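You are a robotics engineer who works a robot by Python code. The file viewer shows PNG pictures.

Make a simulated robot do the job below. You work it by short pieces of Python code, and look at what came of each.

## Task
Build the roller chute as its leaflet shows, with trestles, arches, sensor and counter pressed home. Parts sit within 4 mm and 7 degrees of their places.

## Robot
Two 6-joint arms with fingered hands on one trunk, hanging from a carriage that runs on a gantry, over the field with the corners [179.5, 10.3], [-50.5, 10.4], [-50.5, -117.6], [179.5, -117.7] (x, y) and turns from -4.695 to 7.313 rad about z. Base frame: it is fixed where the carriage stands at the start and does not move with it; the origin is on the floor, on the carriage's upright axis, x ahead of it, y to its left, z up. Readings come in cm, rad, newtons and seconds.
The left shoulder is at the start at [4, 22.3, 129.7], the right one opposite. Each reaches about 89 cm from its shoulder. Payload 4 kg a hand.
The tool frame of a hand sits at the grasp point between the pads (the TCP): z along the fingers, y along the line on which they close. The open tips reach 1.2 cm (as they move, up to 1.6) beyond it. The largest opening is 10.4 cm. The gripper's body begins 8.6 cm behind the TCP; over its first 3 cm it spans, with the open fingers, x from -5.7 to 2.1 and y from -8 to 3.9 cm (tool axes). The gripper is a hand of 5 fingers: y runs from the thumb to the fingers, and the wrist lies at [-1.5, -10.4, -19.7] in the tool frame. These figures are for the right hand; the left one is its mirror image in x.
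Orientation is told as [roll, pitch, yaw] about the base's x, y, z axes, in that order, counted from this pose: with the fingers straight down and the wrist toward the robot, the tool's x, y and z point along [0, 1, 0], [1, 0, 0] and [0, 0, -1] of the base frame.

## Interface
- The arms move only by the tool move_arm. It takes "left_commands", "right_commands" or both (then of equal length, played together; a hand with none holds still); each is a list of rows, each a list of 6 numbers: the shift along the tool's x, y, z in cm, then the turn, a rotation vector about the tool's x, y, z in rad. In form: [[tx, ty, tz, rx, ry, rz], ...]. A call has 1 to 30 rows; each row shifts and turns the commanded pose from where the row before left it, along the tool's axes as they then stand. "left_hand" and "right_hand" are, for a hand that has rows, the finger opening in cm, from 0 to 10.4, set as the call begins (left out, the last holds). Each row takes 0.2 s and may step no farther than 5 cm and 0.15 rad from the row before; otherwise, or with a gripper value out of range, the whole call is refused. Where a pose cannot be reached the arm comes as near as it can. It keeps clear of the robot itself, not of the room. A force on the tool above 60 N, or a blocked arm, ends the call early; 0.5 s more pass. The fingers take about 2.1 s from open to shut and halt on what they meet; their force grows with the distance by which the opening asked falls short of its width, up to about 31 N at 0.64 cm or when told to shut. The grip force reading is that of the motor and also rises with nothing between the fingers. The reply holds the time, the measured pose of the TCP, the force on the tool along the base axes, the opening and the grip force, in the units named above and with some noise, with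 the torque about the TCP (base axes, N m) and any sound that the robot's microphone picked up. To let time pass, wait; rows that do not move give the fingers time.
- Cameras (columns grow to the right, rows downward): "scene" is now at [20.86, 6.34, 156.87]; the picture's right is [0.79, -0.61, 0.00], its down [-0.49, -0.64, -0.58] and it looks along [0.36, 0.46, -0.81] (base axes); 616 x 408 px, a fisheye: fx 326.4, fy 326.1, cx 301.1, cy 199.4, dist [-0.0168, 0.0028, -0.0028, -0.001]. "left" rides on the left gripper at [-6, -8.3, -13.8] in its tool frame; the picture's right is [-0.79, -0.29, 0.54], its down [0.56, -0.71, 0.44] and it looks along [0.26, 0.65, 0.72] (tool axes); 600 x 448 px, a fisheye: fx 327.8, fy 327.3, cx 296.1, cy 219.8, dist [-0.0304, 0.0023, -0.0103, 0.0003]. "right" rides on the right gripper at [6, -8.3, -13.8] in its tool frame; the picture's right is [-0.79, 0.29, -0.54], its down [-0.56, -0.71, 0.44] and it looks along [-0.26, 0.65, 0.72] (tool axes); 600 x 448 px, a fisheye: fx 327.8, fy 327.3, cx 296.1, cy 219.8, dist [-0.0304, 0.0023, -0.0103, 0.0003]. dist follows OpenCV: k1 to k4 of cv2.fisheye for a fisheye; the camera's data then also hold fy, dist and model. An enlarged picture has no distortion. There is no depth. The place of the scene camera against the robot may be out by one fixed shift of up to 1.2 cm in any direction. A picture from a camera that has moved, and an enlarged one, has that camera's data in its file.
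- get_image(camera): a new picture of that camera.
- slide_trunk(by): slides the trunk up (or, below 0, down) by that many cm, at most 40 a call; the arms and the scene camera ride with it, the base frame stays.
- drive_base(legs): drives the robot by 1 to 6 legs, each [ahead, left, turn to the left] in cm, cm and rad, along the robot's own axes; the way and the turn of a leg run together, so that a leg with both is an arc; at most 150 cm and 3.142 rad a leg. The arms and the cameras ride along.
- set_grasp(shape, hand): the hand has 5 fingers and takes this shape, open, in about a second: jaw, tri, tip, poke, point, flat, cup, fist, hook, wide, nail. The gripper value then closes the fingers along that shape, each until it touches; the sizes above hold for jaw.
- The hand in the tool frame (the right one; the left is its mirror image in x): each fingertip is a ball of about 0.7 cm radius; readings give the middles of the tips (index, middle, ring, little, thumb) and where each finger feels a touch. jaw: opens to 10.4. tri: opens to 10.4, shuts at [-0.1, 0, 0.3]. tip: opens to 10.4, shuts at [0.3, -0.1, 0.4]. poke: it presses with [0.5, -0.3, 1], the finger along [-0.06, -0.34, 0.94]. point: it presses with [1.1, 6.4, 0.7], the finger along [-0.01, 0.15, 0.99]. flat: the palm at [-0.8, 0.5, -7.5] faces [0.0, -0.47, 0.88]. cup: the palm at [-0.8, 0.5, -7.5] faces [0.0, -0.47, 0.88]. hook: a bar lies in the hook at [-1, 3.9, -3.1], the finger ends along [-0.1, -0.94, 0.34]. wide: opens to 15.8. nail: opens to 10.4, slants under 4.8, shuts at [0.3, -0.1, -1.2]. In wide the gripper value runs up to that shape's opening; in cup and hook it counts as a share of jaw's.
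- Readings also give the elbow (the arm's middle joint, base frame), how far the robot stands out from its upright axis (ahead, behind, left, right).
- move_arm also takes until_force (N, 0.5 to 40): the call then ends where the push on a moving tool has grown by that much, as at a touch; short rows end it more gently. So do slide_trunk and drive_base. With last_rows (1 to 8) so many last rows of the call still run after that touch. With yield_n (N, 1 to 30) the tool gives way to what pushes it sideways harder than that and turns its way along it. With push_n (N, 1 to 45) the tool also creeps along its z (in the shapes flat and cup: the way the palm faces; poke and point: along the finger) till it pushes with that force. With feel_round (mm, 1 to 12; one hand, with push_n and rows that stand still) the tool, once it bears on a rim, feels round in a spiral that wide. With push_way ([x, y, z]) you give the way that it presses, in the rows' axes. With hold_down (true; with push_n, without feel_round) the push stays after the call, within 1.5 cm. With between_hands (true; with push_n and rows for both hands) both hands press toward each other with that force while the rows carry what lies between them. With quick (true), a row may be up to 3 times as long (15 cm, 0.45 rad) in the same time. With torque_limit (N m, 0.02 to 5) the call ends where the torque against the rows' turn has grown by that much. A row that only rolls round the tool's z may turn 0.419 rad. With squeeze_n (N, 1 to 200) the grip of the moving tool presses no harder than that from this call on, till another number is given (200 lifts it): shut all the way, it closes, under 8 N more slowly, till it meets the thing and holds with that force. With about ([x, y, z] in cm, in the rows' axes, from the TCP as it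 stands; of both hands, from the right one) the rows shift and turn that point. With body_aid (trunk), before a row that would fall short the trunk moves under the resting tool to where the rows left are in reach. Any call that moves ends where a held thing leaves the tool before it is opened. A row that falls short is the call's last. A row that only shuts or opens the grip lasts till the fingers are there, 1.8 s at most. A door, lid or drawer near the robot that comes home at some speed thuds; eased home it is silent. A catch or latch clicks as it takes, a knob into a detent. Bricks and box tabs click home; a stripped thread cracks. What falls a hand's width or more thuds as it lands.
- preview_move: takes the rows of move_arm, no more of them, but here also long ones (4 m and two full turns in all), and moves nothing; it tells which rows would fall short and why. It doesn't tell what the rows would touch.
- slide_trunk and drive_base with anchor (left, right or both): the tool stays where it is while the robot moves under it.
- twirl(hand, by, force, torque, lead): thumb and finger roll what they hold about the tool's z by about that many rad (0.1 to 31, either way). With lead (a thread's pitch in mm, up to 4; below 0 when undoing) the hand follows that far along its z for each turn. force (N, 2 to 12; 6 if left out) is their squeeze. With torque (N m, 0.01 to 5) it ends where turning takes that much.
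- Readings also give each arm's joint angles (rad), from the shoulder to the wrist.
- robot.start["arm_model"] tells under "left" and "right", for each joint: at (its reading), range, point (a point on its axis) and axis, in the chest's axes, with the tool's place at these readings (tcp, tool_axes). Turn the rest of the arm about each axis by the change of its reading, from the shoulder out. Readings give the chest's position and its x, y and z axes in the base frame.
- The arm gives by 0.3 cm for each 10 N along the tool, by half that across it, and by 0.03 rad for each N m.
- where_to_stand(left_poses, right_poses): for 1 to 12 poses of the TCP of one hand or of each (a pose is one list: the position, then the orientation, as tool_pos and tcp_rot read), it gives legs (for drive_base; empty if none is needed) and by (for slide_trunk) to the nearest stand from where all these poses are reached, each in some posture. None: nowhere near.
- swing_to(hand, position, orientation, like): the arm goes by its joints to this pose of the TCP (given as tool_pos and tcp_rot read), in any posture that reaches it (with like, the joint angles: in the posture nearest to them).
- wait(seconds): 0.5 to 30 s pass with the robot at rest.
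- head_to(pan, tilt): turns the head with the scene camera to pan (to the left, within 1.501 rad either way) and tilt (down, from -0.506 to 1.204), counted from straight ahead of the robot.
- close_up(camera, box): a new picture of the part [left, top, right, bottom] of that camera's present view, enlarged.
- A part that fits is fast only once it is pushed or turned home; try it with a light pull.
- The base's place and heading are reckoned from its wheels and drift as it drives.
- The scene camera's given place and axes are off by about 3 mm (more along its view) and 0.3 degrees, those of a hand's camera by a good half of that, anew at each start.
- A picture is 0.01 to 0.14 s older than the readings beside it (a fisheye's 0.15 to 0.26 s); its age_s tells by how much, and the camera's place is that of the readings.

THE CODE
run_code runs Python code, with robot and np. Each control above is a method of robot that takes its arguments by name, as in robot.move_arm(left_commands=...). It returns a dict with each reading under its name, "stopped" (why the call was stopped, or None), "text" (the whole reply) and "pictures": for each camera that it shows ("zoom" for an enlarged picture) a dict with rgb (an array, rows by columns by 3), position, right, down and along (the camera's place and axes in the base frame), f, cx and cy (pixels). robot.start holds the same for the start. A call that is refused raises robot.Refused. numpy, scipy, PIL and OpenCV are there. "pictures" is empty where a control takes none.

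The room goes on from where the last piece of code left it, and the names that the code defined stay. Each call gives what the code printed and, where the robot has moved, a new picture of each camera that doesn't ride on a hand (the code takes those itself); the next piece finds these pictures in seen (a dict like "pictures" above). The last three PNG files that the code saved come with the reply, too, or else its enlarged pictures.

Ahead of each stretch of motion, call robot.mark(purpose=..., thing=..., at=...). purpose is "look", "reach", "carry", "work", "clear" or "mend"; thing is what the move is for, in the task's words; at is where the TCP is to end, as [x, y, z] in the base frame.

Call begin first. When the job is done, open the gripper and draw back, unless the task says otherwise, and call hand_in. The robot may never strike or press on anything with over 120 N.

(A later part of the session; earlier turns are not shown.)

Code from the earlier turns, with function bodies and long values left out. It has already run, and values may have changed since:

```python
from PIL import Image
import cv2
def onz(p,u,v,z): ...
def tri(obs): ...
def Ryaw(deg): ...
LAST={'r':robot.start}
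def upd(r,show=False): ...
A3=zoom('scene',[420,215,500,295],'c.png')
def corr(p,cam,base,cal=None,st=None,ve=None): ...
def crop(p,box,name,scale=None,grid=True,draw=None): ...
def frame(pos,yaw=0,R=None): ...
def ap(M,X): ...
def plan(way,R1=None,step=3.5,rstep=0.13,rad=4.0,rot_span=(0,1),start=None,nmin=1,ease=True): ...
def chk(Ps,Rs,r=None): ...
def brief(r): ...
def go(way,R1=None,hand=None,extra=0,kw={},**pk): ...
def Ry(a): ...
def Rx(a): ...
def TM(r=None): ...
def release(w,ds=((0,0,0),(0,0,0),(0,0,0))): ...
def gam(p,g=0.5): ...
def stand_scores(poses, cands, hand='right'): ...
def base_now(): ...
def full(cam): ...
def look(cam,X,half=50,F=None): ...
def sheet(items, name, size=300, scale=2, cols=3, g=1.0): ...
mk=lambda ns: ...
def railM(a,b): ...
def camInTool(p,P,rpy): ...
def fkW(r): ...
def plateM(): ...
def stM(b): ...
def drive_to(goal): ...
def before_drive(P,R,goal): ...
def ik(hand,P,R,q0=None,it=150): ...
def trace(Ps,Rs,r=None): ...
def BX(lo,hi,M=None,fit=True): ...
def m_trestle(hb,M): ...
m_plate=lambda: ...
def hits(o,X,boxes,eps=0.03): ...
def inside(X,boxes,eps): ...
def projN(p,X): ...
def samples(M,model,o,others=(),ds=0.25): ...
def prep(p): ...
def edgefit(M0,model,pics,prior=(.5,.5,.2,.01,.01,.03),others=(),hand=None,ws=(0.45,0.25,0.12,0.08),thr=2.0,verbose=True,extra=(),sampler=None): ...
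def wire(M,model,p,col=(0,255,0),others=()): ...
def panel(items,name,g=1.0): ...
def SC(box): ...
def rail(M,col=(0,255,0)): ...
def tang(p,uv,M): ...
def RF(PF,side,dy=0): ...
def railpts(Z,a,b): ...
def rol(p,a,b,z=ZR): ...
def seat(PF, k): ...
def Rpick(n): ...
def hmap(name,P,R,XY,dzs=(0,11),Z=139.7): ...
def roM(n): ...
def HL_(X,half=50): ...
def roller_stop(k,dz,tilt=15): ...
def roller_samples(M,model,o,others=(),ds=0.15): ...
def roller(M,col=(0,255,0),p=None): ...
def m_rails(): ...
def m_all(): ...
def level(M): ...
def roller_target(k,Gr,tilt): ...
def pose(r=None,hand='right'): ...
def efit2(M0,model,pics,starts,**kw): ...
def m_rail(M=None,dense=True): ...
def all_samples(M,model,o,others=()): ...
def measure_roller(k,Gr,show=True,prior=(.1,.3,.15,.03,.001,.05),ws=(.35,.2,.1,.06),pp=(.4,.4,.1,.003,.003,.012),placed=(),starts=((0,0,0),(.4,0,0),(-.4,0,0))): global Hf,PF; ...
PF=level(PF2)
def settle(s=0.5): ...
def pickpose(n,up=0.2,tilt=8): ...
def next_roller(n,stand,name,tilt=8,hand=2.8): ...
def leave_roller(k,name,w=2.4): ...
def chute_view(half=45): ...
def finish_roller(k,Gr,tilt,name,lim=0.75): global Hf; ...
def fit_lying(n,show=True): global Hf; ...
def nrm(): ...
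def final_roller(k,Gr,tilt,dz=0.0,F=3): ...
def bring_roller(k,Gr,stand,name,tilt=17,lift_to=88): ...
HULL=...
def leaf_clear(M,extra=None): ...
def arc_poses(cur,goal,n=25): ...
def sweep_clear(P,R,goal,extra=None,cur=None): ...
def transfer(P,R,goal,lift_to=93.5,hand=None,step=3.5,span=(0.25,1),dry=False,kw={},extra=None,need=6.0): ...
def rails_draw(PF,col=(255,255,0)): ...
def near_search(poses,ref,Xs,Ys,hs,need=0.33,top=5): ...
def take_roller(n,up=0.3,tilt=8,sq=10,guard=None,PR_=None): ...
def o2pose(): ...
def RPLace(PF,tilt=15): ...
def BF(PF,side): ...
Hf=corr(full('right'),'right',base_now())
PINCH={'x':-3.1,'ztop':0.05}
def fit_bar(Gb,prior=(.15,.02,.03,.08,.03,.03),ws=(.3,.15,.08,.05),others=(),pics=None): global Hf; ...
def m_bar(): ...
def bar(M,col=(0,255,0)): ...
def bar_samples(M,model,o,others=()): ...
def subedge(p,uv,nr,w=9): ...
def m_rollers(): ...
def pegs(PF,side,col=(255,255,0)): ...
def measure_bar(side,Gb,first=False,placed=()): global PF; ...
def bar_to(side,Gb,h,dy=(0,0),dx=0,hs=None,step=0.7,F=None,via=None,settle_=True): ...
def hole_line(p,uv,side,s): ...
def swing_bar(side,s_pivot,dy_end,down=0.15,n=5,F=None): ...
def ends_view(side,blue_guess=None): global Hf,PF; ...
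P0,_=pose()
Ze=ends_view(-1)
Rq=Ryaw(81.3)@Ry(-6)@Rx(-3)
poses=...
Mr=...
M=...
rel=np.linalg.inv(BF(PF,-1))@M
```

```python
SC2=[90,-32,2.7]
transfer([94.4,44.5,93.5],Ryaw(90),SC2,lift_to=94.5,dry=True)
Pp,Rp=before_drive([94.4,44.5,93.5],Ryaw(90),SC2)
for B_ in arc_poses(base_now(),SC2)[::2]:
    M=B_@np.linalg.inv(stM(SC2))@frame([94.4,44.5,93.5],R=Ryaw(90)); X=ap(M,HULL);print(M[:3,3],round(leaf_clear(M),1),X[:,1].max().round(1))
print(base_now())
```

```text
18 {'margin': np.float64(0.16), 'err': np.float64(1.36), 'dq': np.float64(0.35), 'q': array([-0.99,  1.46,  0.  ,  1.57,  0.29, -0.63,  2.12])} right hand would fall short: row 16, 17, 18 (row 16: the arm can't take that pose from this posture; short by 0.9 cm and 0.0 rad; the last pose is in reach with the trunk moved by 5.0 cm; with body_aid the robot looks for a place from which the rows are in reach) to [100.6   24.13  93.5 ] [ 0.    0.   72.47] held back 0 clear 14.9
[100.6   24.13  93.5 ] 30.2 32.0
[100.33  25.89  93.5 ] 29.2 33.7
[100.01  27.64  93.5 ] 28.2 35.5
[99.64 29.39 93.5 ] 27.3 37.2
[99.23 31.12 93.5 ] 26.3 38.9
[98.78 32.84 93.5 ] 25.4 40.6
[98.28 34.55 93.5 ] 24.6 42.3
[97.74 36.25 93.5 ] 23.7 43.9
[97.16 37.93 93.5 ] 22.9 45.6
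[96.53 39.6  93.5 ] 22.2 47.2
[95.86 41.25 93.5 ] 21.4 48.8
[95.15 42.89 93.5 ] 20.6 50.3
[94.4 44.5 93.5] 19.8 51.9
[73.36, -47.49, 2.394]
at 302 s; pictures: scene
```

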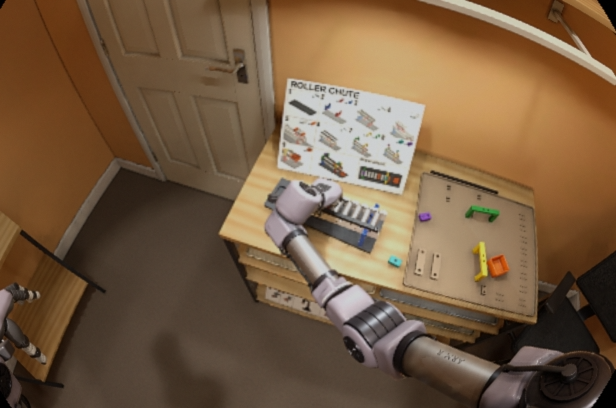

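```python
for P in ([84,25,94],[87,31,93.5],[89,35,92]):
    transfer(P,Ryaw(90),SC2,lift_to=94.5,dry=True)
poses=[([84,25,94],Ryaw(90)),([87,31,93.5],Ryaw(90)),([89,35,92],Ryaw(90)),([92,41,88],Ryaw(90)),([94.4,45,84],Ryaw(90)),([94.4,48.5,81.2],Ryaw(90)),([94.4,48.5,86],Ryaw(90)),([53,22,92],Ryaw(81.4)),([53,22,88],Ryaw(81.4))]
sc,Q=stand_scores(poses,np.array([[90,-32,2.7,139.7]]));print(sc,Q)
```

```text
13 {'margin': np.float64(0.28), 'err': np.float64(0.01), 'dq': np.float64(0.16), 'q': array([-0.55,  0.69,  0.  ,  2.12, -0.07, -1.43,  1.56])} every row is in reach to [84.81  8.67 94.  ] [ 0.    0.   72.47] held back 0 clear 15.8
14 {'margin': np.float64(0.28), 'err': np.float64(0.01), 'dq': np.float64(0.2), 'q': array([-0.73,  1.07,  0.  ,  2.01,  0.12, -1.2 ,  1.86])} every row is in reach to [89.48 13.49 93.5 ] [ 0.    0.   72.47] held back 0 clear 15.8
15 {'margin': np.float64(0.28), 'err': np.float64(0.01), 'dq': np.float64(0.18), 'q': array([-0.77,  1.14,  0.  ,  1.87,  0.16, -1.04,  1.9 ])} every row is in reach to [92.59 16.7  92.  ] [ 0.    0.   72.47] held back 0 clear 15.8
[[0.39 0.27 0.19 0.36 0.46 0.35 0.44 0.32 0.33]] [[[-0.55  0.7   0.    2.13 -0.07 -1.43  1.56]
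  [-0.75  1.08  0.    2.02  0.12 -1.19  1.88]
  [-0.78  1.16  0.    1.87  0.16 -1.03  1.92]
  [-0.58  0.99  0.    1.57  0.19 -0.86  1.63]
  [-0.39  0.87  0.    1.27  0.22 -0.71  1.39]
  [-0.13  0.78  0.    0.96  0.26 -0.6   1.13]
  [-0.31  0.91  0.    1.19  0.33 -0.7   1.27]
  [ 0.43 -0.08  0.    1.18 -0.7  -1.45  1.34]
  [ 0.43 -0.07  0.    1.05 -0.71 -1.35  1.42]]]
at 302 s; pictures: scene
```

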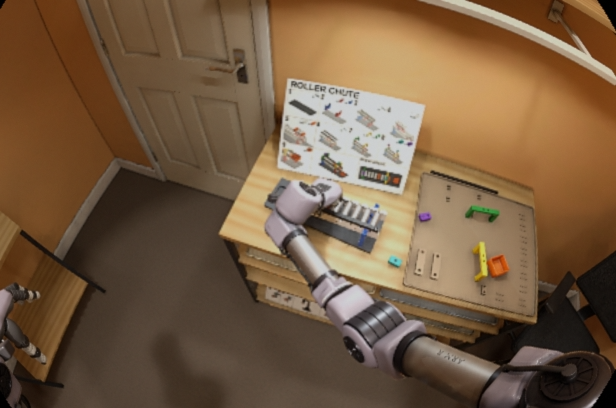

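```python
robot.mark(purpose='reach',thing='second black cover bar',at=[94.4,48.5,81.2])
r=transfer([85,28,94],Ryaw(90),SC2,lift_to=95)
settle()
print(pose())
A=corr(look('scene',[94.4,47,80.5],60),'scene',base_now())
Hf=corr(full('right'),'right',base_now())
B=HL_([94.4,47,80.5],130)
C=chute_view(50)
panel([(A,[]),(B,[]),C],'a.png',g=0.8)
```

```text
14 {'margin': np.float64(0.28), 'err': np.float64(0.01), 'dq': np.float64(0.16), 'q': array([-0.6 ,  0.86,  0.  ,  2.07,  0.03, -1.35,  1.68])} every row is in reach to [86.67 11.23 94.  ] [ 0.    0.   72.47] held back 0 clear 15.7
t 305.4 pos [86.53 11.22 93.86] rpy [ 0.23 -0.23 72.77] F [-0.4, -0.6, 0.3] T [0.0, -0.04, -0.01] w 2.05 grip 0.1 stop None
   | right joints allow a turn about the tool's z of: [0.873, -0.175]
t 307.2 pos [84.39 28.01 93.84] rpy [ 0.06 -0.11 90.53] F [-0.2, -0.1, -0.7] T [0.02, 0.0, 0.03] w 2.05 grip 0.0 stop None
base [90.01, -31.64, 2.709] [90.25, -31.94, 139.77]
(array([84.34, 27.84, 93.92]), array([[-1.  , -0.01, -0.  ],
       [-0.01,  1.  ,  0.  ],
       [ 0.  ,  0.  , -1.  ]]))
at 308 s; pictures: scene, a.png
```

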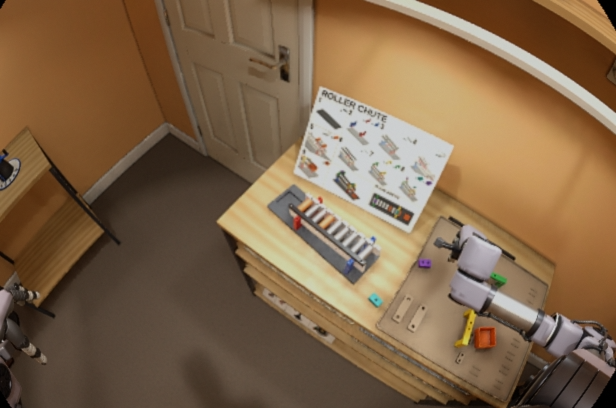

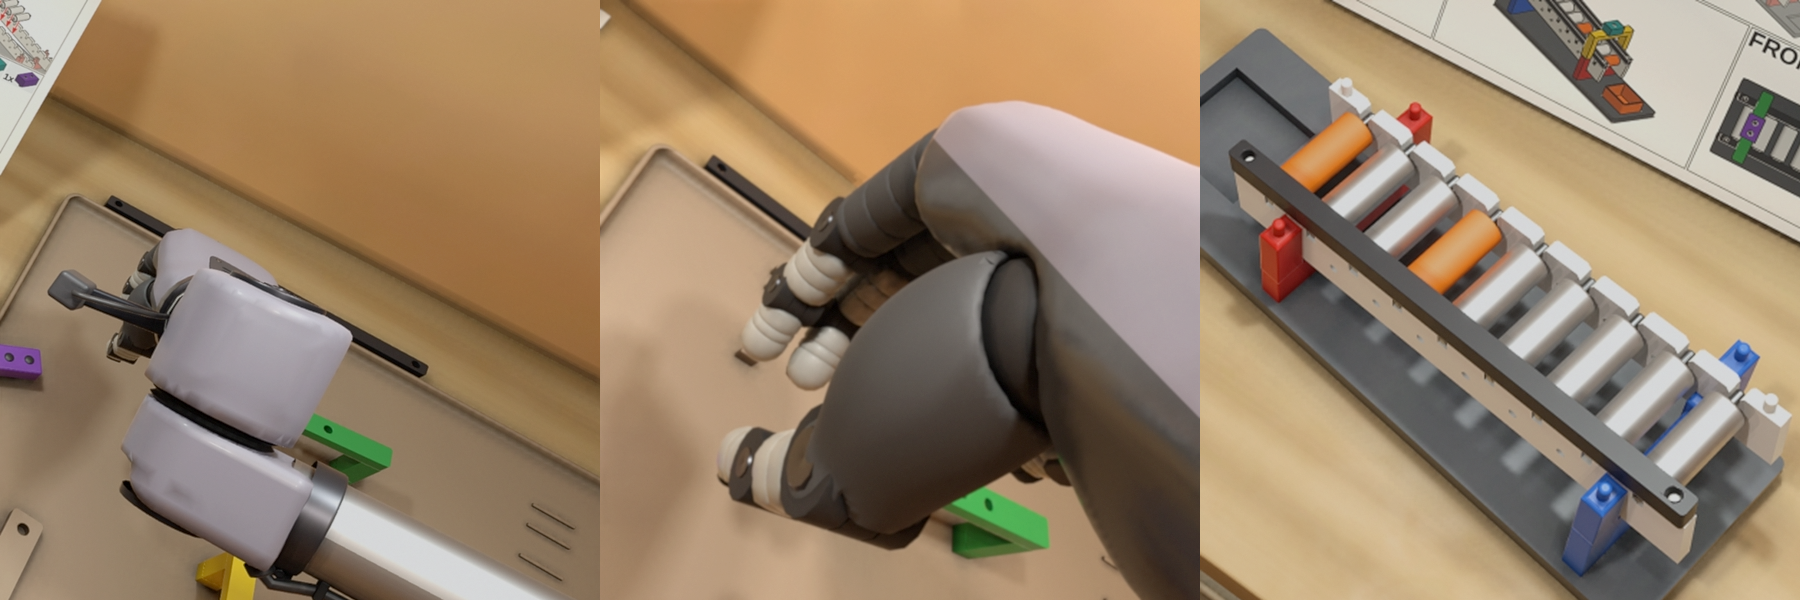

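```python
E1=corr(look('scene',[82,47,80.8],18),'scene',base_now());E2=corr(look('scene',[106.5,47,80.8],18),'scene',base_now())
E3=HL_([82.5,46.7,80.8],35)
MB2=frame([94.4,47.05,80.07])
panel([(p,bar(MB2)) for p in (E1,E2,E3)],'a.png',g=0.7)
panel([(p,[]) for p in (E1,E2,E3)],'b.png',g=0.7)
```

```text
at 308 s; pictures: a.png, b.png
```

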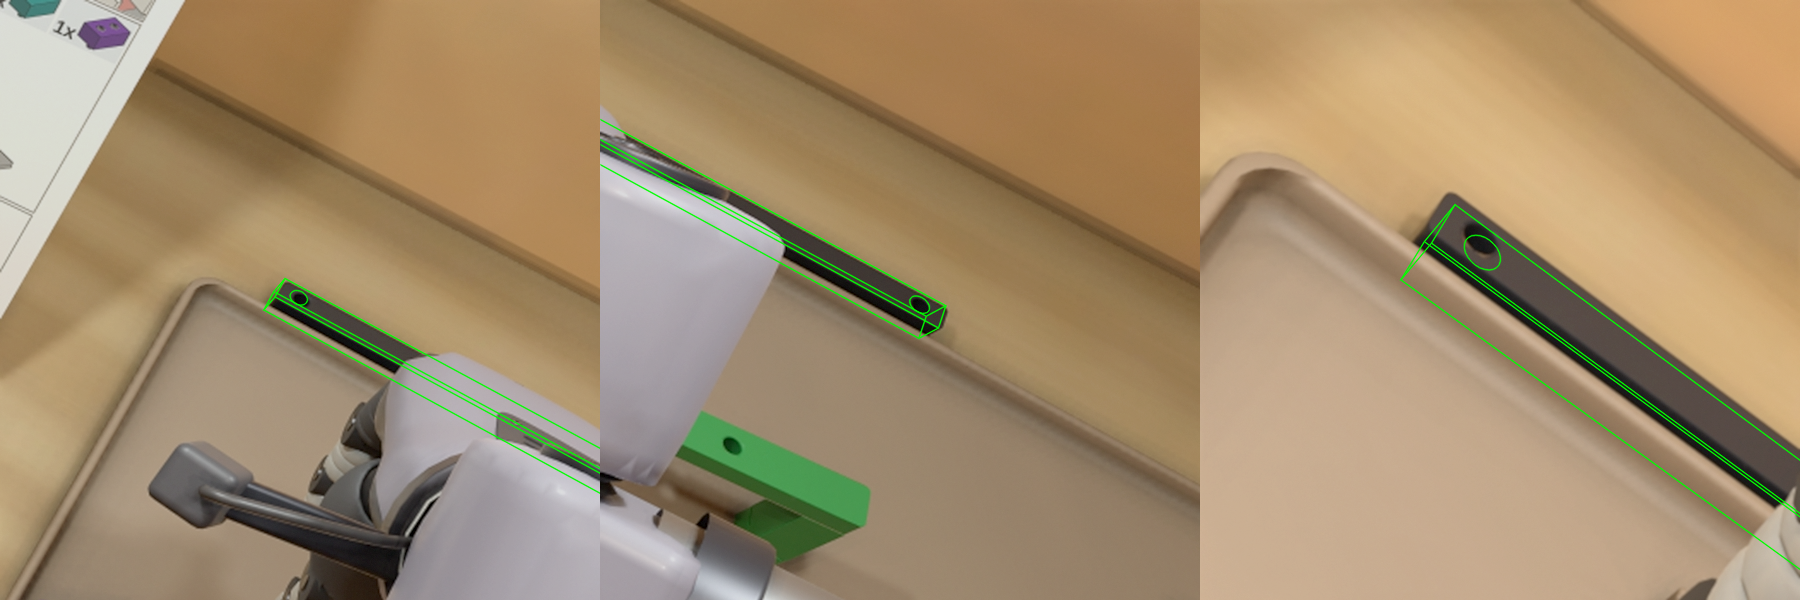

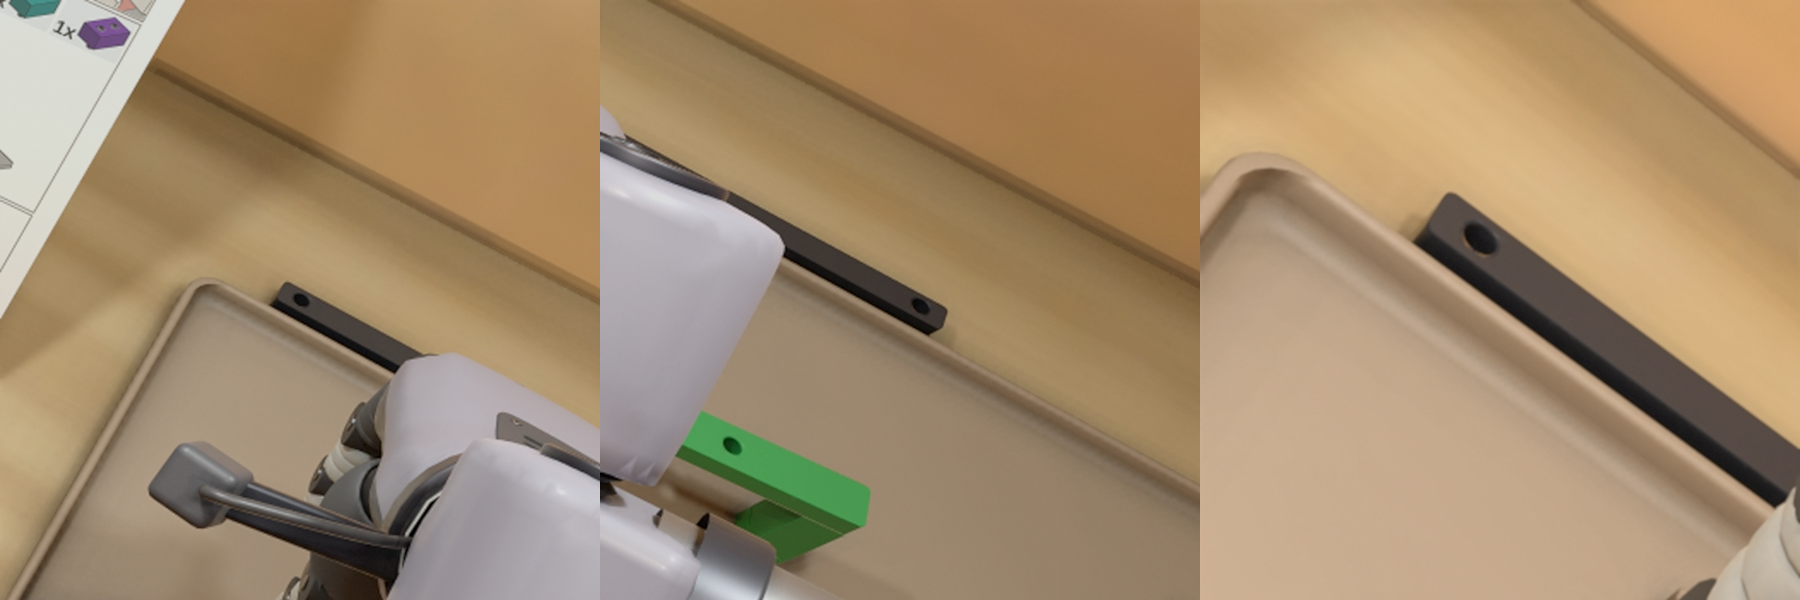

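```python
way=[[90.5,39.5,90],[94.4,47.4,84.0]]
rows,Ps,Rs=plan(way,Ryaw(90),step=3.2);print(chk(Ps,Rs))
MG=frame([100.3,34.2,80.37],np.radians(7))
def dbox(X,M,lo,hi):
    L=ap(np.linalg.inv(M),X);d=np.maximum(np.maximum(np.array(lo)-L,L-np.array(hi)),0);return np.linalg.norm(d,axis=1).min()
cl=[round(dbox(ap(frame(p,R=R),HULL),MG,(-5.3,-.8,0),(5.3,.8,5.2)),1) for p,R in zip(Ps,Rs)];print(cl,len(HULL))
assert min(cl)>2
r=go(way,Ryaw(90),hand=1.65,step=3.2);settle()
Hf=corr(full('right'),'right',base_now())
print(pose(),LAST['r']['right_fingertips'])
E3=HL_([83,46.7,80.8],45);E4=HL_([92,46.7,81.5],70);E5=HL_([106,47,81],50)
panel([(p,bar(MB2)) for p in (E3,E4,E5)],'a.png',g=0.7)
panel([(p,[]) for p in (E3,E4,E5)],'b.png',g=0.7)
```

```text
{'margin': np.float64(0.46), 'err': np.float64(0.01), 'dq': np.float64(0.14), 'q': array([-0.3 ,  0.86,  0.  ,  1.16,  0.27, -0.68,  1.29])}
[np.float64(8.0), np.float64(6.6), np.float64(5.8), np.float64(4.5), np.float64(3.7), np.float64(3.9), np.float64(5.2), np.float64(5.4), np.float64(5.7), np.float64(6.0)] 16
t 310.2 pos [94.58 47.59 84.06] rpy [ 0.06  0.17 90.01] F [0.5, 0.1, 0.1] T [0.01, 0.01, 0.0] w 1.59 grip 0.2 stop None
   | right joints allow a turn about the tool's z of: [1.222, -0.524]
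(array([94.51, 47.65, 83.92]), array([[-1., -0., -0.],
       [-0.,  1.,  0.],
       [ 0.,  0., -1.]])) [[0.67, 1.54, 0.33], [-1.05, 1.51, 0.45], [-2.6, -0.72, -5.46], [-4.16, -1.0, -6.06], [0.01, -1.6, 0.33]]
at 311 s; pictures: scene, a.png, b.png
```

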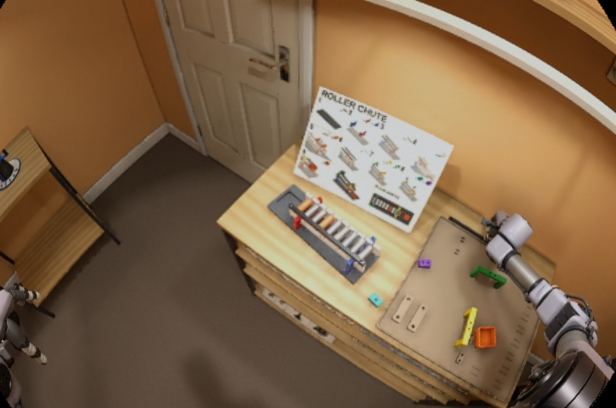

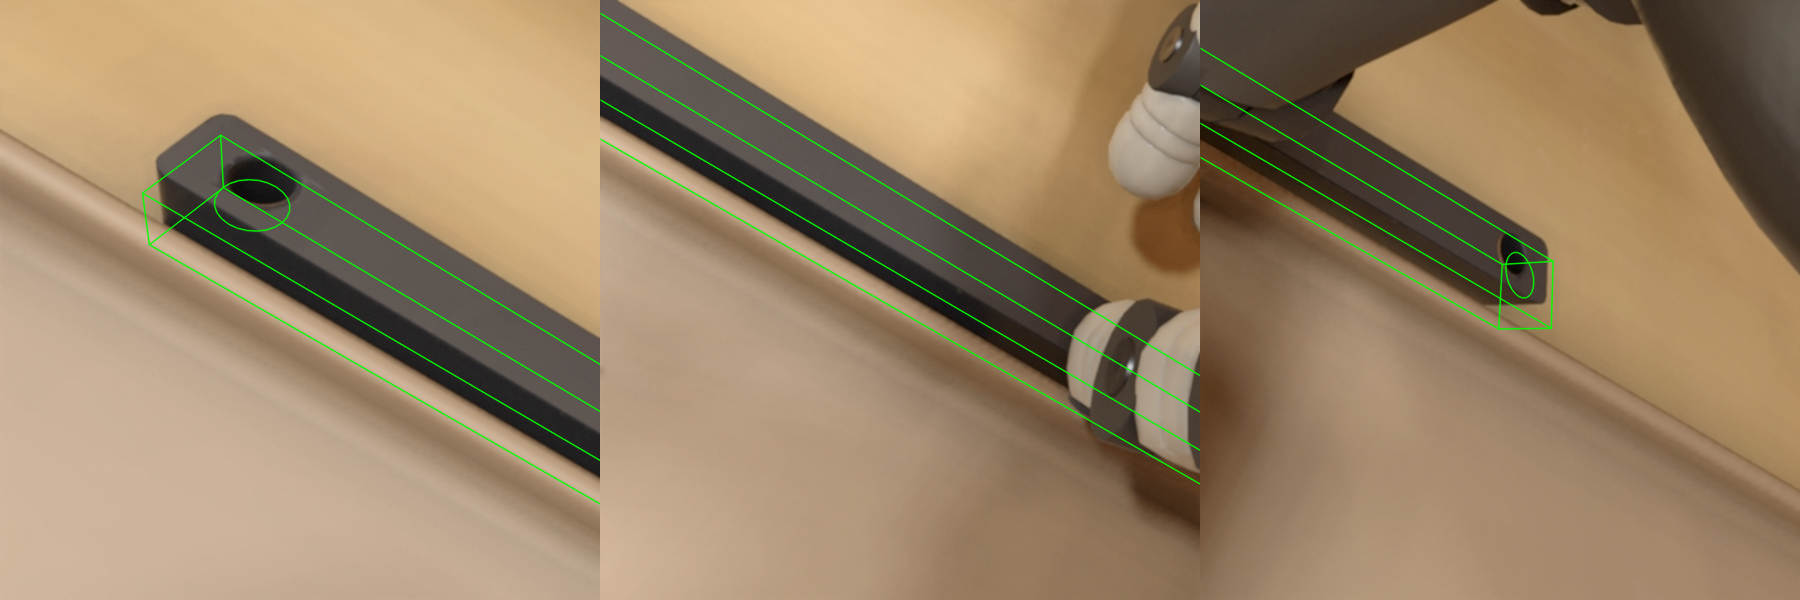

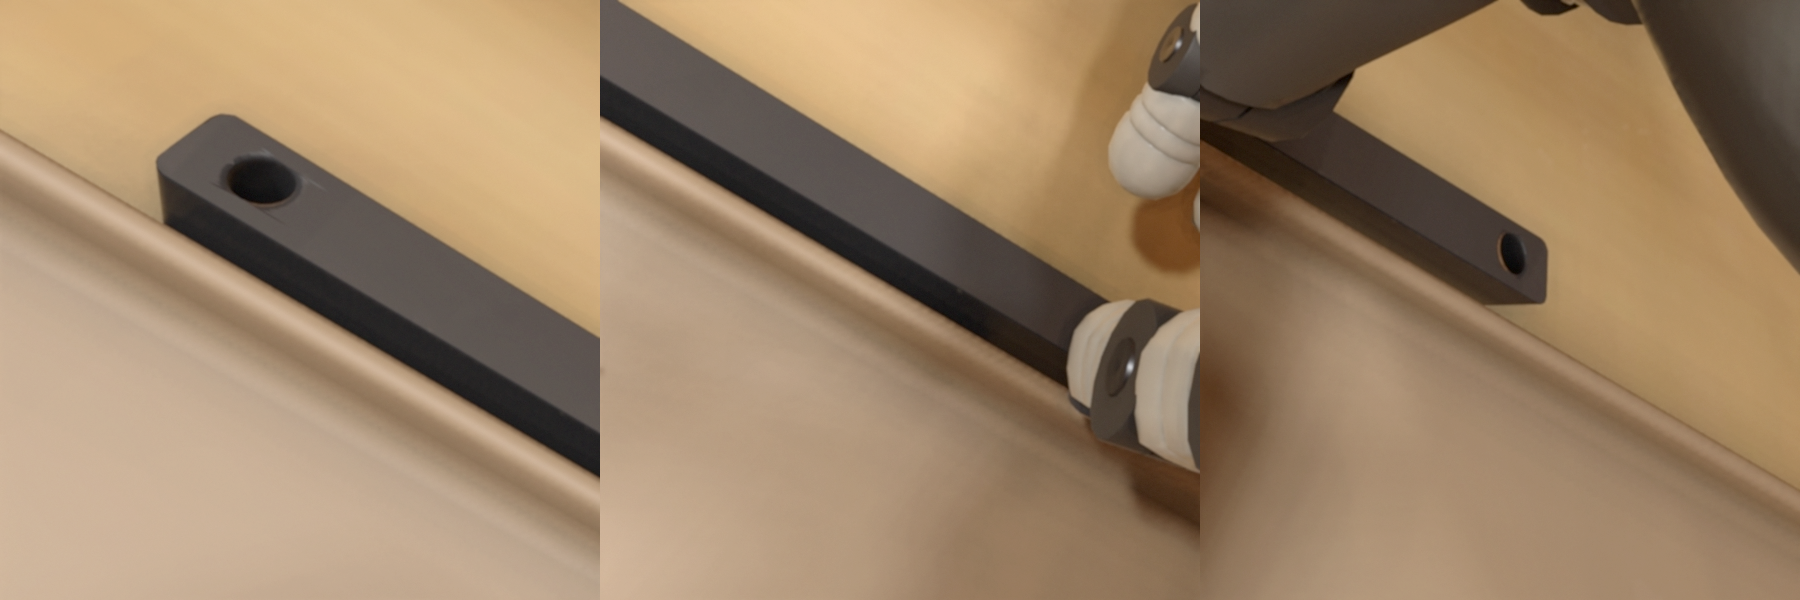

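```python
print(tri([(E3,262,180),(B,117.5,165)]))
for z in (81.2,81.35,81.5):
    a=onz(E3,262,180,z);b=onz(E5,312,253,z);print(z,a,b,np.linalg.norm(a-b))
# rim: top highlight line
for z in (80.9,81.1,81.3):
    print(z,[onz(p,u,v,z).round(2) for p,u,v in [(E3,0,131),(E3,300,303),(E3,599,476),(E4,0,116),(E4,300,287),(E5,300,313),(E5,599,492)]], 'old',[onz(B,u,v,z).round(2) for u,v in [(100,166),(160,210)]])
A2=corr(look('scene',[91,46,81],22),'scene',base_now())
panel([(A2,[]),(E1,[]),(B,[])],'a.png',g=0.7)
```

```text
(array([81.3 , 47.64, 80.79]), array([0.05, 0.05]))
81.2 [81.51 47.39 81.2 ] [106.96  47.34  81.2 ] 25.451089640342687
81.35 [81.57 47.32 81.35] [106.79  47.26  81.35] 25.22456379093762
81.5 [81.63 47.24 81.5 ] [106.62  47.19  81.5 ] 24.99803794153254
80.9 [array([79.31, 46.43, 80.9 ]), array([82.7 , 46.45, 80.9 ]), array([86.52, 46.46, 80.9 ]), array([86.98, 46.44, 80.9 ]), array([91.84, 46.48, 80.9 ]), array([107.07,  46.41,  80.9 ]), array([115.15,  46.31,  80.9 ])] old [array([80.39, 46.59, 80.9 ]), array([84.96, 46.59, 80.9 ])]
81.1 [array([79.42, 46.34, 81.1 ]), array([82.77, 46.36, 81.1 ]), array([86.54, 46.37, 81.1 ]), array([87.  , 46.35, 81.1 ]), array([91.8 , 46.39, 81.1 ]), array([106.85,  46.32,  81.1 ]), array([114.84,  46.23,  81.1 ])] old [array([80.37, 46.39, 81.1 ]), array([84.91, 46.38, 81.1 ])]
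81.3 [array([79.52, 46.26, 81.3 ]), array([82.83, 46.28, 81.3 ]), array([86.56, 46.28, 81.3 ]), array([87.01, 46.26, 81.3 ]), array([91.75, 46.3 , 81.3 ]), array([106.63,  46.24,  81.3 ]), array([114.53,  46.14,  81.3 ])] old [array([80.35, 46.19, 81.3 ]), array([84.86, 46.18, 81.3 ])]
at 311 s; pictures: a.png
```

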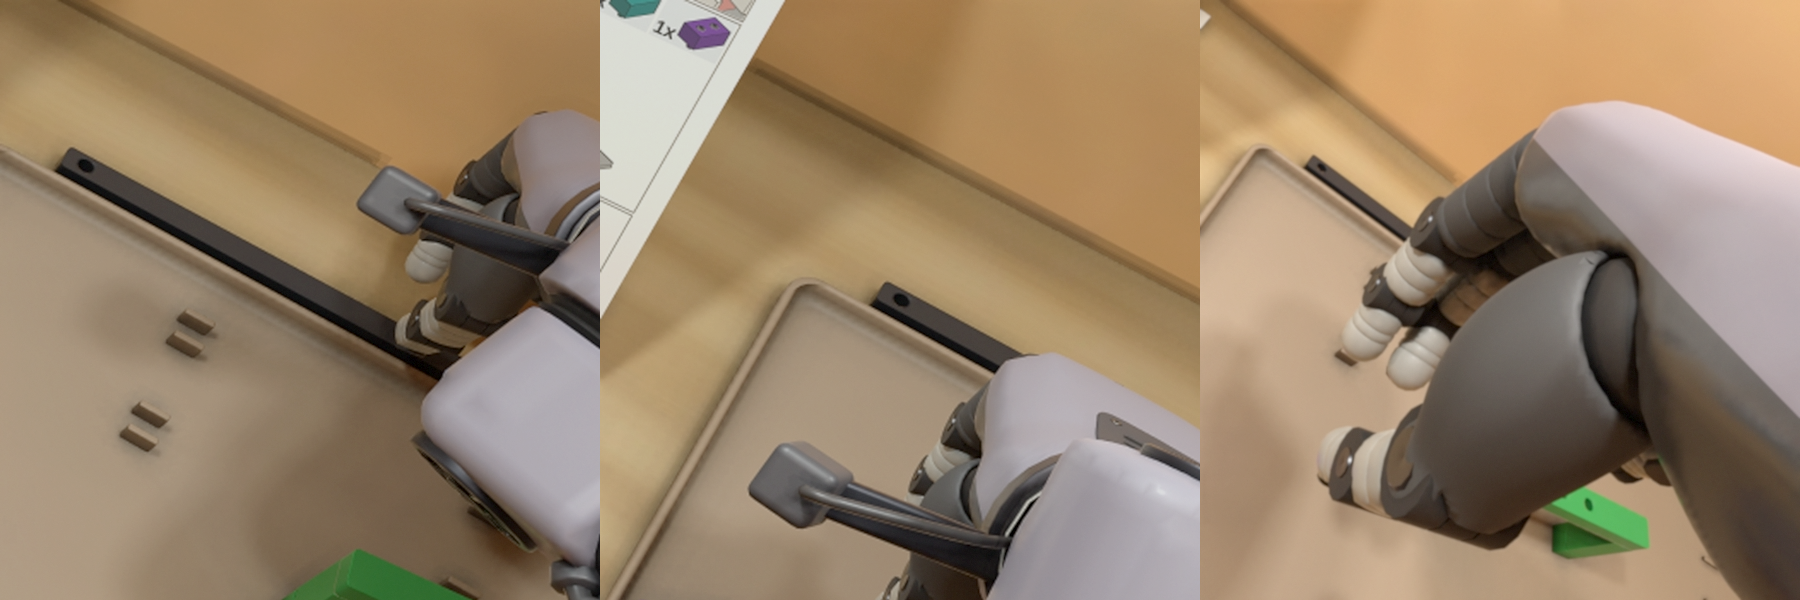

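```python
from scipy.ndimage import map_coordinates
import matplotlib; matplotlib.use('Agg'); import matplotlib.pyplot as plt
A3=corr(look('scene',[85,46.5,81],10),'scene',base_now())
fig,ax=plt.subplots(3,1,figsize=(12,12))
ys=np.arange(44,49,0.01)
for a,(p,x,n) in zip(ax,[(E3,84.5,'hand now'),(B,84.5,'hand old'),(A3,84.5,'scene')]):
    acc=0
    for dx in np.linspace(-1,1,21):
        X=np.c_[np.full(len(ys),x+dx),ys,np.full(len(ys),81.2)];uv=projN(p,X)
        acc=acc+np.stack([map_coordinates(p['rgb'][...,c].astype(float),[uv[:,1],uv[:,0]],order=1) for c in range(3)],-1)/21
    a.plot(ys,acc);o=p['position'];a.set_title(n+' slope %.3f'%((46.5-o[1])/(o[2]-81.2)));a.set_xticks(np.arange(44,49,0.2));a.grid()
plt.tight_layout();plt.savefig('a.png')
panel([(A3,[])],'b.png',g=0.7)
```

```text
Traceback (most recent call last):
  File "code138", line 2, in <module>
    import matplotlib; matplotlib.use('Agg'); import matplotlib.pyplot as plt
    ^^^^^^^^^^^^^^^^^
ModuleNotFoundError: No module named 'matplotlib'
at 311 s; pictures: none, as the robot has not moved
```

```python
from scipy.ndimage import map_coordinates
A3=corr(look('scene',[85,46.5,81],10),'scene',base_now())
def ortho(p,M,xr,yr,ppc=100,g=0.7,tick=0.5):
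    xs=np.arange(xr[0],xr[1],1/ppc);ys=np.arange(yr[1],yr[0],-1/ppc);XX,YY=np.meshgrid(xs,ys)
    uv=projN(p,ap(M,np.c_[XX.ravel(),YY.ravel(),np.zeros(XX.size)])).astype(np.float32)
    im=cv2.remap(gam(p,g)['rgb'],uv[:,0].reshape(XX.shape),uv[:,1].reshape(XX.shape),cv2.INTER_CUBIC).copy()
    for y in np.arange(np.ceil(yr[0]/tick)*tick,yr[1],tick):
        v=int(round((yr[1]-y)*ppc));cv2.line(im,(0,v),(12,v),(0,255,255),1);cv2.putText(im,'%.1f'%y,(14,v+4),0,0.4,(0,255,255),1)
    for x in np.arange(np.ceil(xr[0]/tick)*tick,xr[1],tick):
        u=int(round((x-xr[0])*ppc));cv2.line(im,(u,0),(u,10),(0,255,255),1);cv2.putText(im,'%.1f'%x,(u-14,22),0,0.35,(0,255,255),1)
    return im
ims=[ortho(p,frame([0,0,81.2]),(80,85),(43.5,49),g=0.6) for p in (E3,B,A3)]
Image.fromarray(np.hstack(ims)).save('a.png')
for p in (E3,B,A3):o=p['position'];print((46.5-o[1])/(o[2]-81.2))
```

```text
0.442849374664531
1.020251627202822
0.7698662867022339
at 311 s; pictures: a.png
```

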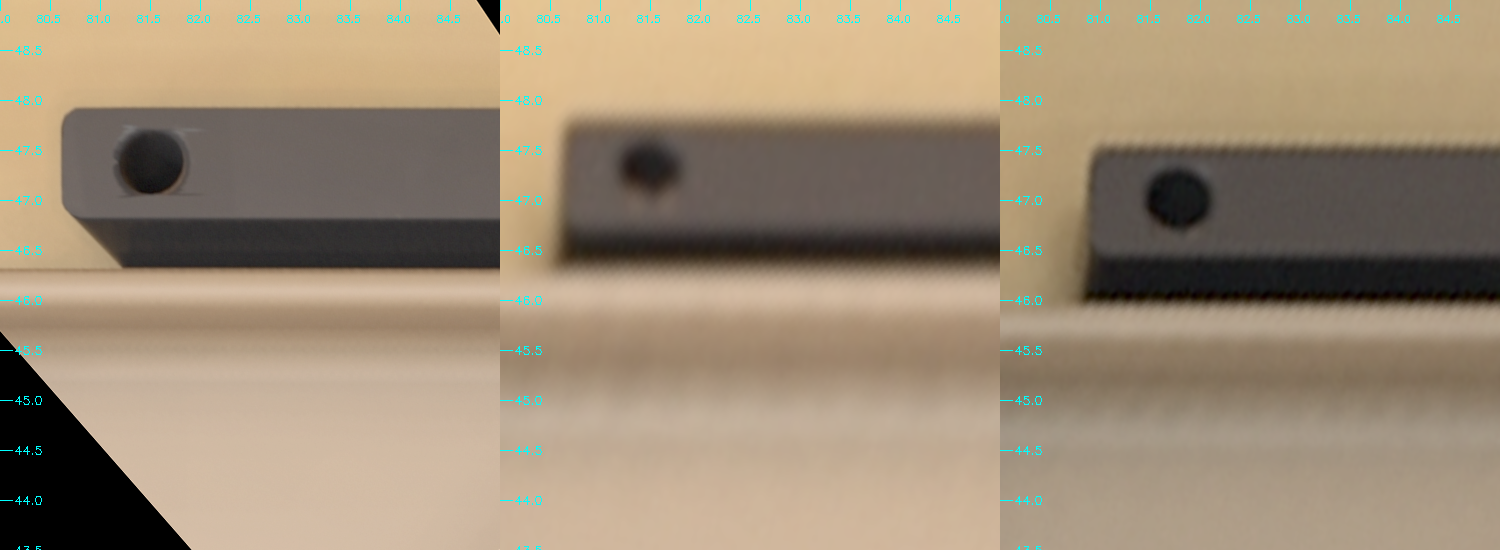

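```python
robot.mark(purpose='reach',thing='second black cover bar',at=[94.3,44.7,82.4])
r=go([[94.35,45.2,83.3],[94.3,44.72,82.75]],Ryaw(90),hand=3.4,step=0.9,rad=0.5,extra=1);settle()
print(pose(),LAST['r']['right_fingertips'])
Hf=corr(full('right'),'right',base_now())
T_=ap(TM(),np.array(LAST['r']['right_fingertips']));print(T_)
E4=HL_([94.5,47,81.3],60);Ew=HL_([90,54,80.3],110);A2=corr(look('scene',[94,46,81],16),'scene',base_now())
panel([(E4,[]),(Ew,[(np.array([[80,y,80.07],[100,y,80.07]]),(0,255,0)) for y in(54,55,56)]),(A2,[])],'a.png',g=0.7)
```

```text
t 312.2 pos [94.19 44.62 82.85] rpy [ 0.06  0.06 90.01] F [0.4, -1.0, 0.9] T [0.0, 0.01, -0.04] w 3.31 grip 0.1 stop None
   | right joints allow a turn about the tool's z of: [1.396, -0.524]
(array([94.26, 44.66, 82.73]), array([[-1., -0., -0.],
       [-0.,  1., -0.],
       [ 0., -0., -1.]])) [[0.85, 2.42, 0.42], [-1.03, 2.49, 0.4], [-2.6, -0.72, -5.46], [-4.16, -1.0, -6.06], [-0.05, -2.45, 0.26]]
[[93.4  47.08 82.3 ]
 [95.28 47.15 82.32]
 [96.87 43.95 88.18]
 [98.43 43.68 88.78]
 [94.31 42.21 82.47]]
at 313 s; pictures: scene, a.png
```

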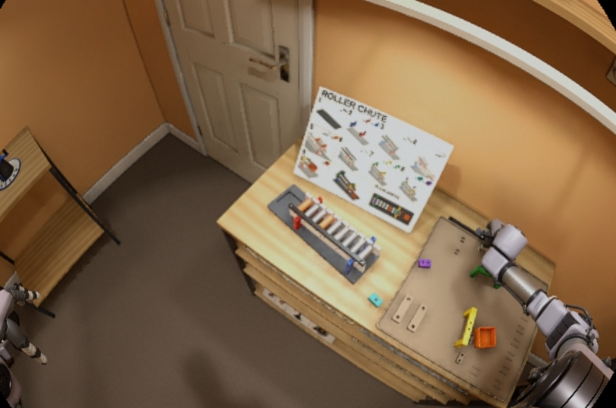

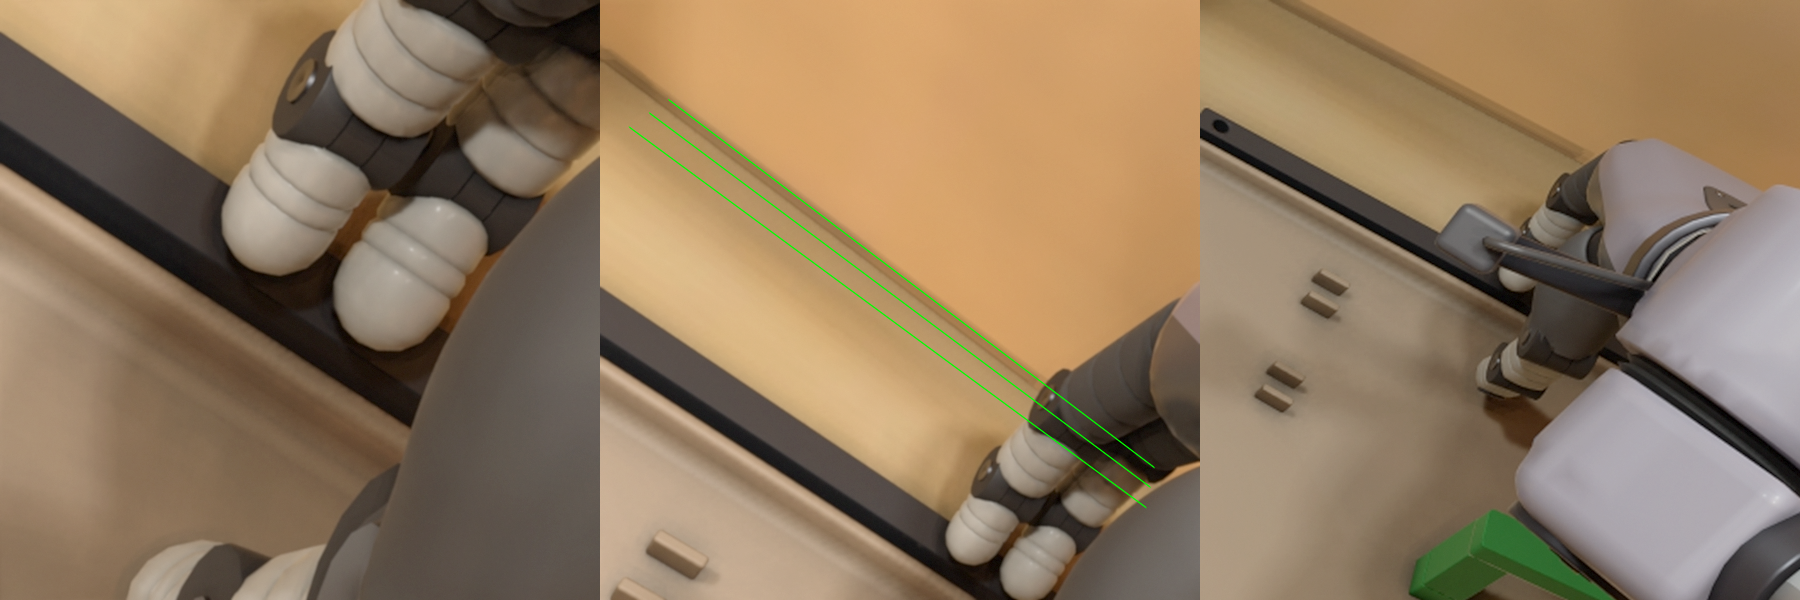

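```python
robot.mark(purpose='work',thing='second black cover bar',at=[94.3,46.8,82.3])
r=upd(robot.move_arm(right_commands=[[0,0,0.15,0,0,0],[0,0,0.1,0,0,0],[0]*6,[0]*6,[0]*6]+[[0,0.35,0,0,0,0]]*6+[[0]*6],push_n=3));brief(r)
settle();print(pose())
Hf=corr(full('right'),'right',base_now())
E3=HL_([83,48.5,80.8],55);E4=HL_([94.5,48.5,81.3],60);E5=HL_([106,49,81],50)
panel([(p,[]) for p in (E3,E4,E5)],'a.png',g=0.7)
```

```text
t 315.5 pos [94.22 46.89 82.56] rpy [ 0.17 -0.11 90.07] F [0.0, -0.9, 2.2] T [0.11, -0.04, -0.03] w 3.41 grip 0.0 stop None
   | right_touch: [-, [-0.73, 2.3, 1.23], -, -, -]
   | right joints allow a turn about the tool's z of: [1.222, -0.524]
(array([94.14, 46.73, 82.29]), array([[-1., -0., -0.],
       [-0.,  1., -0.],
       [ 0., -0., -1.]]))
at 316 s; pictures: scene, a.png
```

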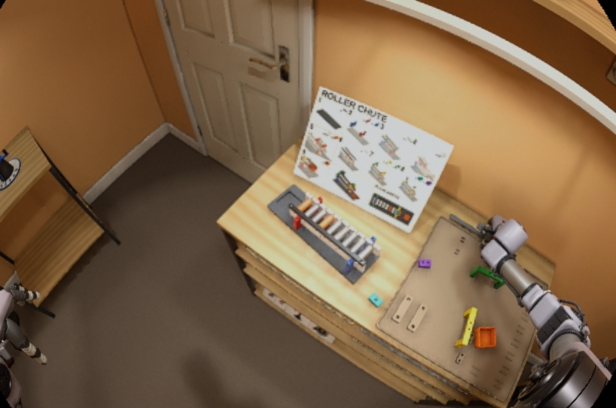

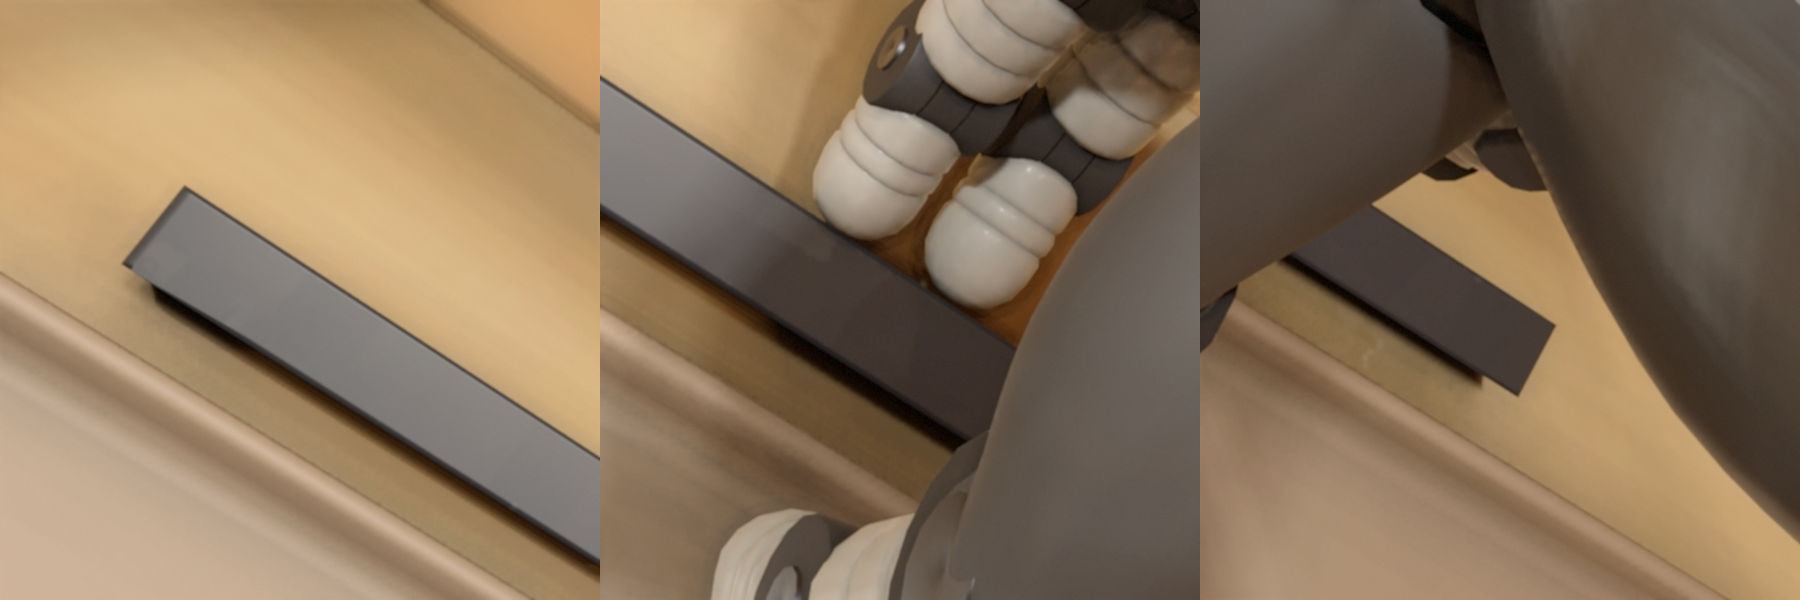

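```python
S1=corr(look('scene',[82,48.5,81],8),'scene',base_now())
S2=corr(look('scene',[93,48.5,81],10),'scene',base_now())
E6=HL_([81.3,48.4,80.8],22);E7=HL_([107.3,48.4,80.8],22)
panel([(p,[]) for p in (S1,E6,E7)],'a.png',g=0.55)
for z in (81.2,81.4,81.6):
    a=onz(E3,123,264,z);b=onz(E3,185,186,z);c=onz(E5,319,396,z);d=onz(E5,356,325,z)
    print(z,a,b,c,d,np.linalg.norm(a-c).round(2),np.linalg.norm(b-d).round(2),np.linalg.norm(a-b).round(2))
print(ap(TM(),[-0.73,2.3,1.23]),LAST['r']['text'])
```

```text
81.2 [80.71 47.24 81.2 ] [80.36 48.77 81.2 ] [107.23  47.27  81.2 ] [108.13  48.78  81.2 ] 26.52 27.77 1.57
81.4 [80.81 47.12 81.4 ] [80.46 48.63 81.4 ] [106.97  47.15  81.4 ] [107.87  48.64  81.4 ] 26.17 27.41 1.55
81.6 [80.9 47.  81.6] [80.56 48.49 81.6 ] [106.72  47.03  81.6 ] [107.6  48.5  81.6] 25.82 27.04 1.52
[94.86 49.03 81.06] t: 316.1
left_tool_pos: [33.41, -44.01, 121.74]
left_tcp_rot: [0.0, 0.001, 2.708]
left_contact_force: [0.8, -0.3, 0.2]
left_mean force: [-0.15, -0.02, -0.02]
left_torque: [-0.04, -0.06, -0.02]
left_width: 10.37
left_finger_force: 0.1
left_shape: jaw
left_fingertips: [[-1.11, 5.84, 0.31], [1.0, 5.9, 0.43], [3.08, 5.9, 0.01], [5.51, 5.42, -1.82], [0.01, -5.97, 0.18]]
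left_joint angles: [0.431, 0.595, 0.0, 2.349, 0.648, -1.998, 0.449]
left_elbow: [55.88, -61.82, 115.11]
right_tool_pos: [94.26, 46.83, 82.31]
right_tcp_rot: [0.002, 0.002, 1.573]
right_contact_force: [-0.2, -0.6, 0.2]
right_mean force: [0.09, 0.21, 0.21]
right_torque: [0.01, -0.01, 0.01]
right_width: 3.48
right_finger_force: 0.0
right_shape: tri
right_fingertips: [[0.85, 2.42, 0.42], [-1.03, 2.51, 0.41], [-2.6, -0.72, -5.46], [-4.16, -1.0, -6.06], [-0.05, -2.45, 0.26]]
right_joint angles: [-0.272, 0.817, 0.0, 1.117, 0.234, -0.649, 1.274]
right_elbow: [109.47, 11.42, 116.02]
trunk travel left (down, up): [-73.1, 6.9]
robot x, y, heading: [90.05, -31.6, 2.709]
stands out: [54.0, 9.4, 49.2, 79.6]
chest position: [90.05, -31.84, 139.7]
chest axes: [[-0.9081, 0.4187, 0.0], [-0.4187, -0.9081, 0.0], [0.0, 0.0, 1.0]]
head pan, tilt: [-0.497, 0.998]
at 316 s; pictures: a.png
```

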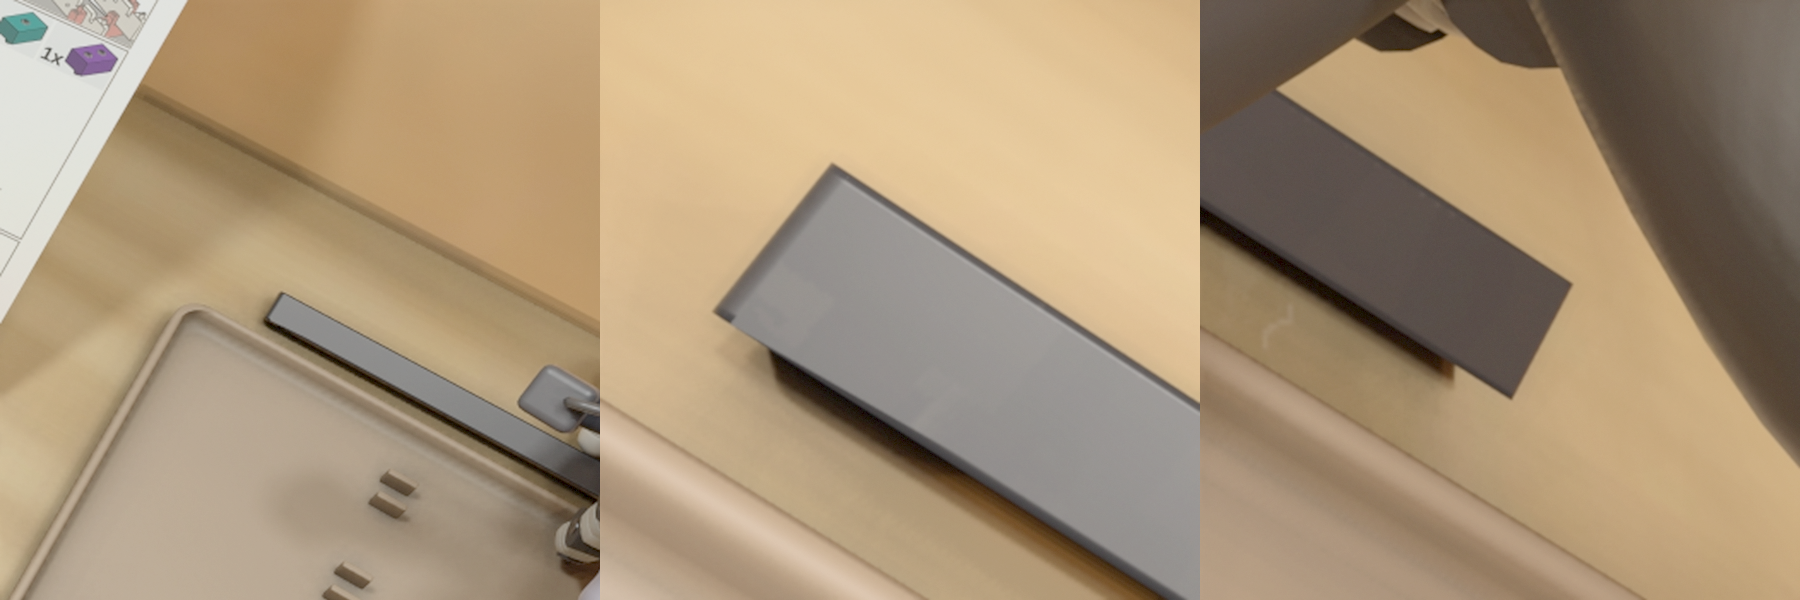

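```python
robot.mark(purpose='mend',thing='second black cover bar',at=[94.3,44.65,82.7])
r=go([[94.2,46.35,82.5],[94.2,45.9,82.68],[94.25,44.62,82.75]],Ryaw(90),step=0.3,rad=0.3,ease=False,extra=1,kw=dict(until_force=3));settle()
print(pose())
Hf=corr(full('right'),'right',base_now())
E3=HL_([83,47.5,80.8],55);E4=HL_([94.5,47.5,81.3],60);E5=HL_([106,48,81],50)
panel([(p,[]) for p in (E3,E4,E5)],'a.png',g=0.7)
```

```text
t 318.1 pos [94.41 44.74 82.79] rpy [-0.23 -0.34 90.07] F [-0.6, 0.4, -0.3] T [-0.01, -0.02, -0.04] w 3.44 grip 0.1 stop None
   | right joints allow a turn about the tool's z of: [1.396, -0.524]
(array([94.19, 44.72, 82.78]), array([[-1.  , -0.  ,  0.  ],
       [-0.  ,  1.  ,  0.01],
       [-0.  ,  0.01, -1.  ]]))
at 319 s; pictures: scene, a.png
```

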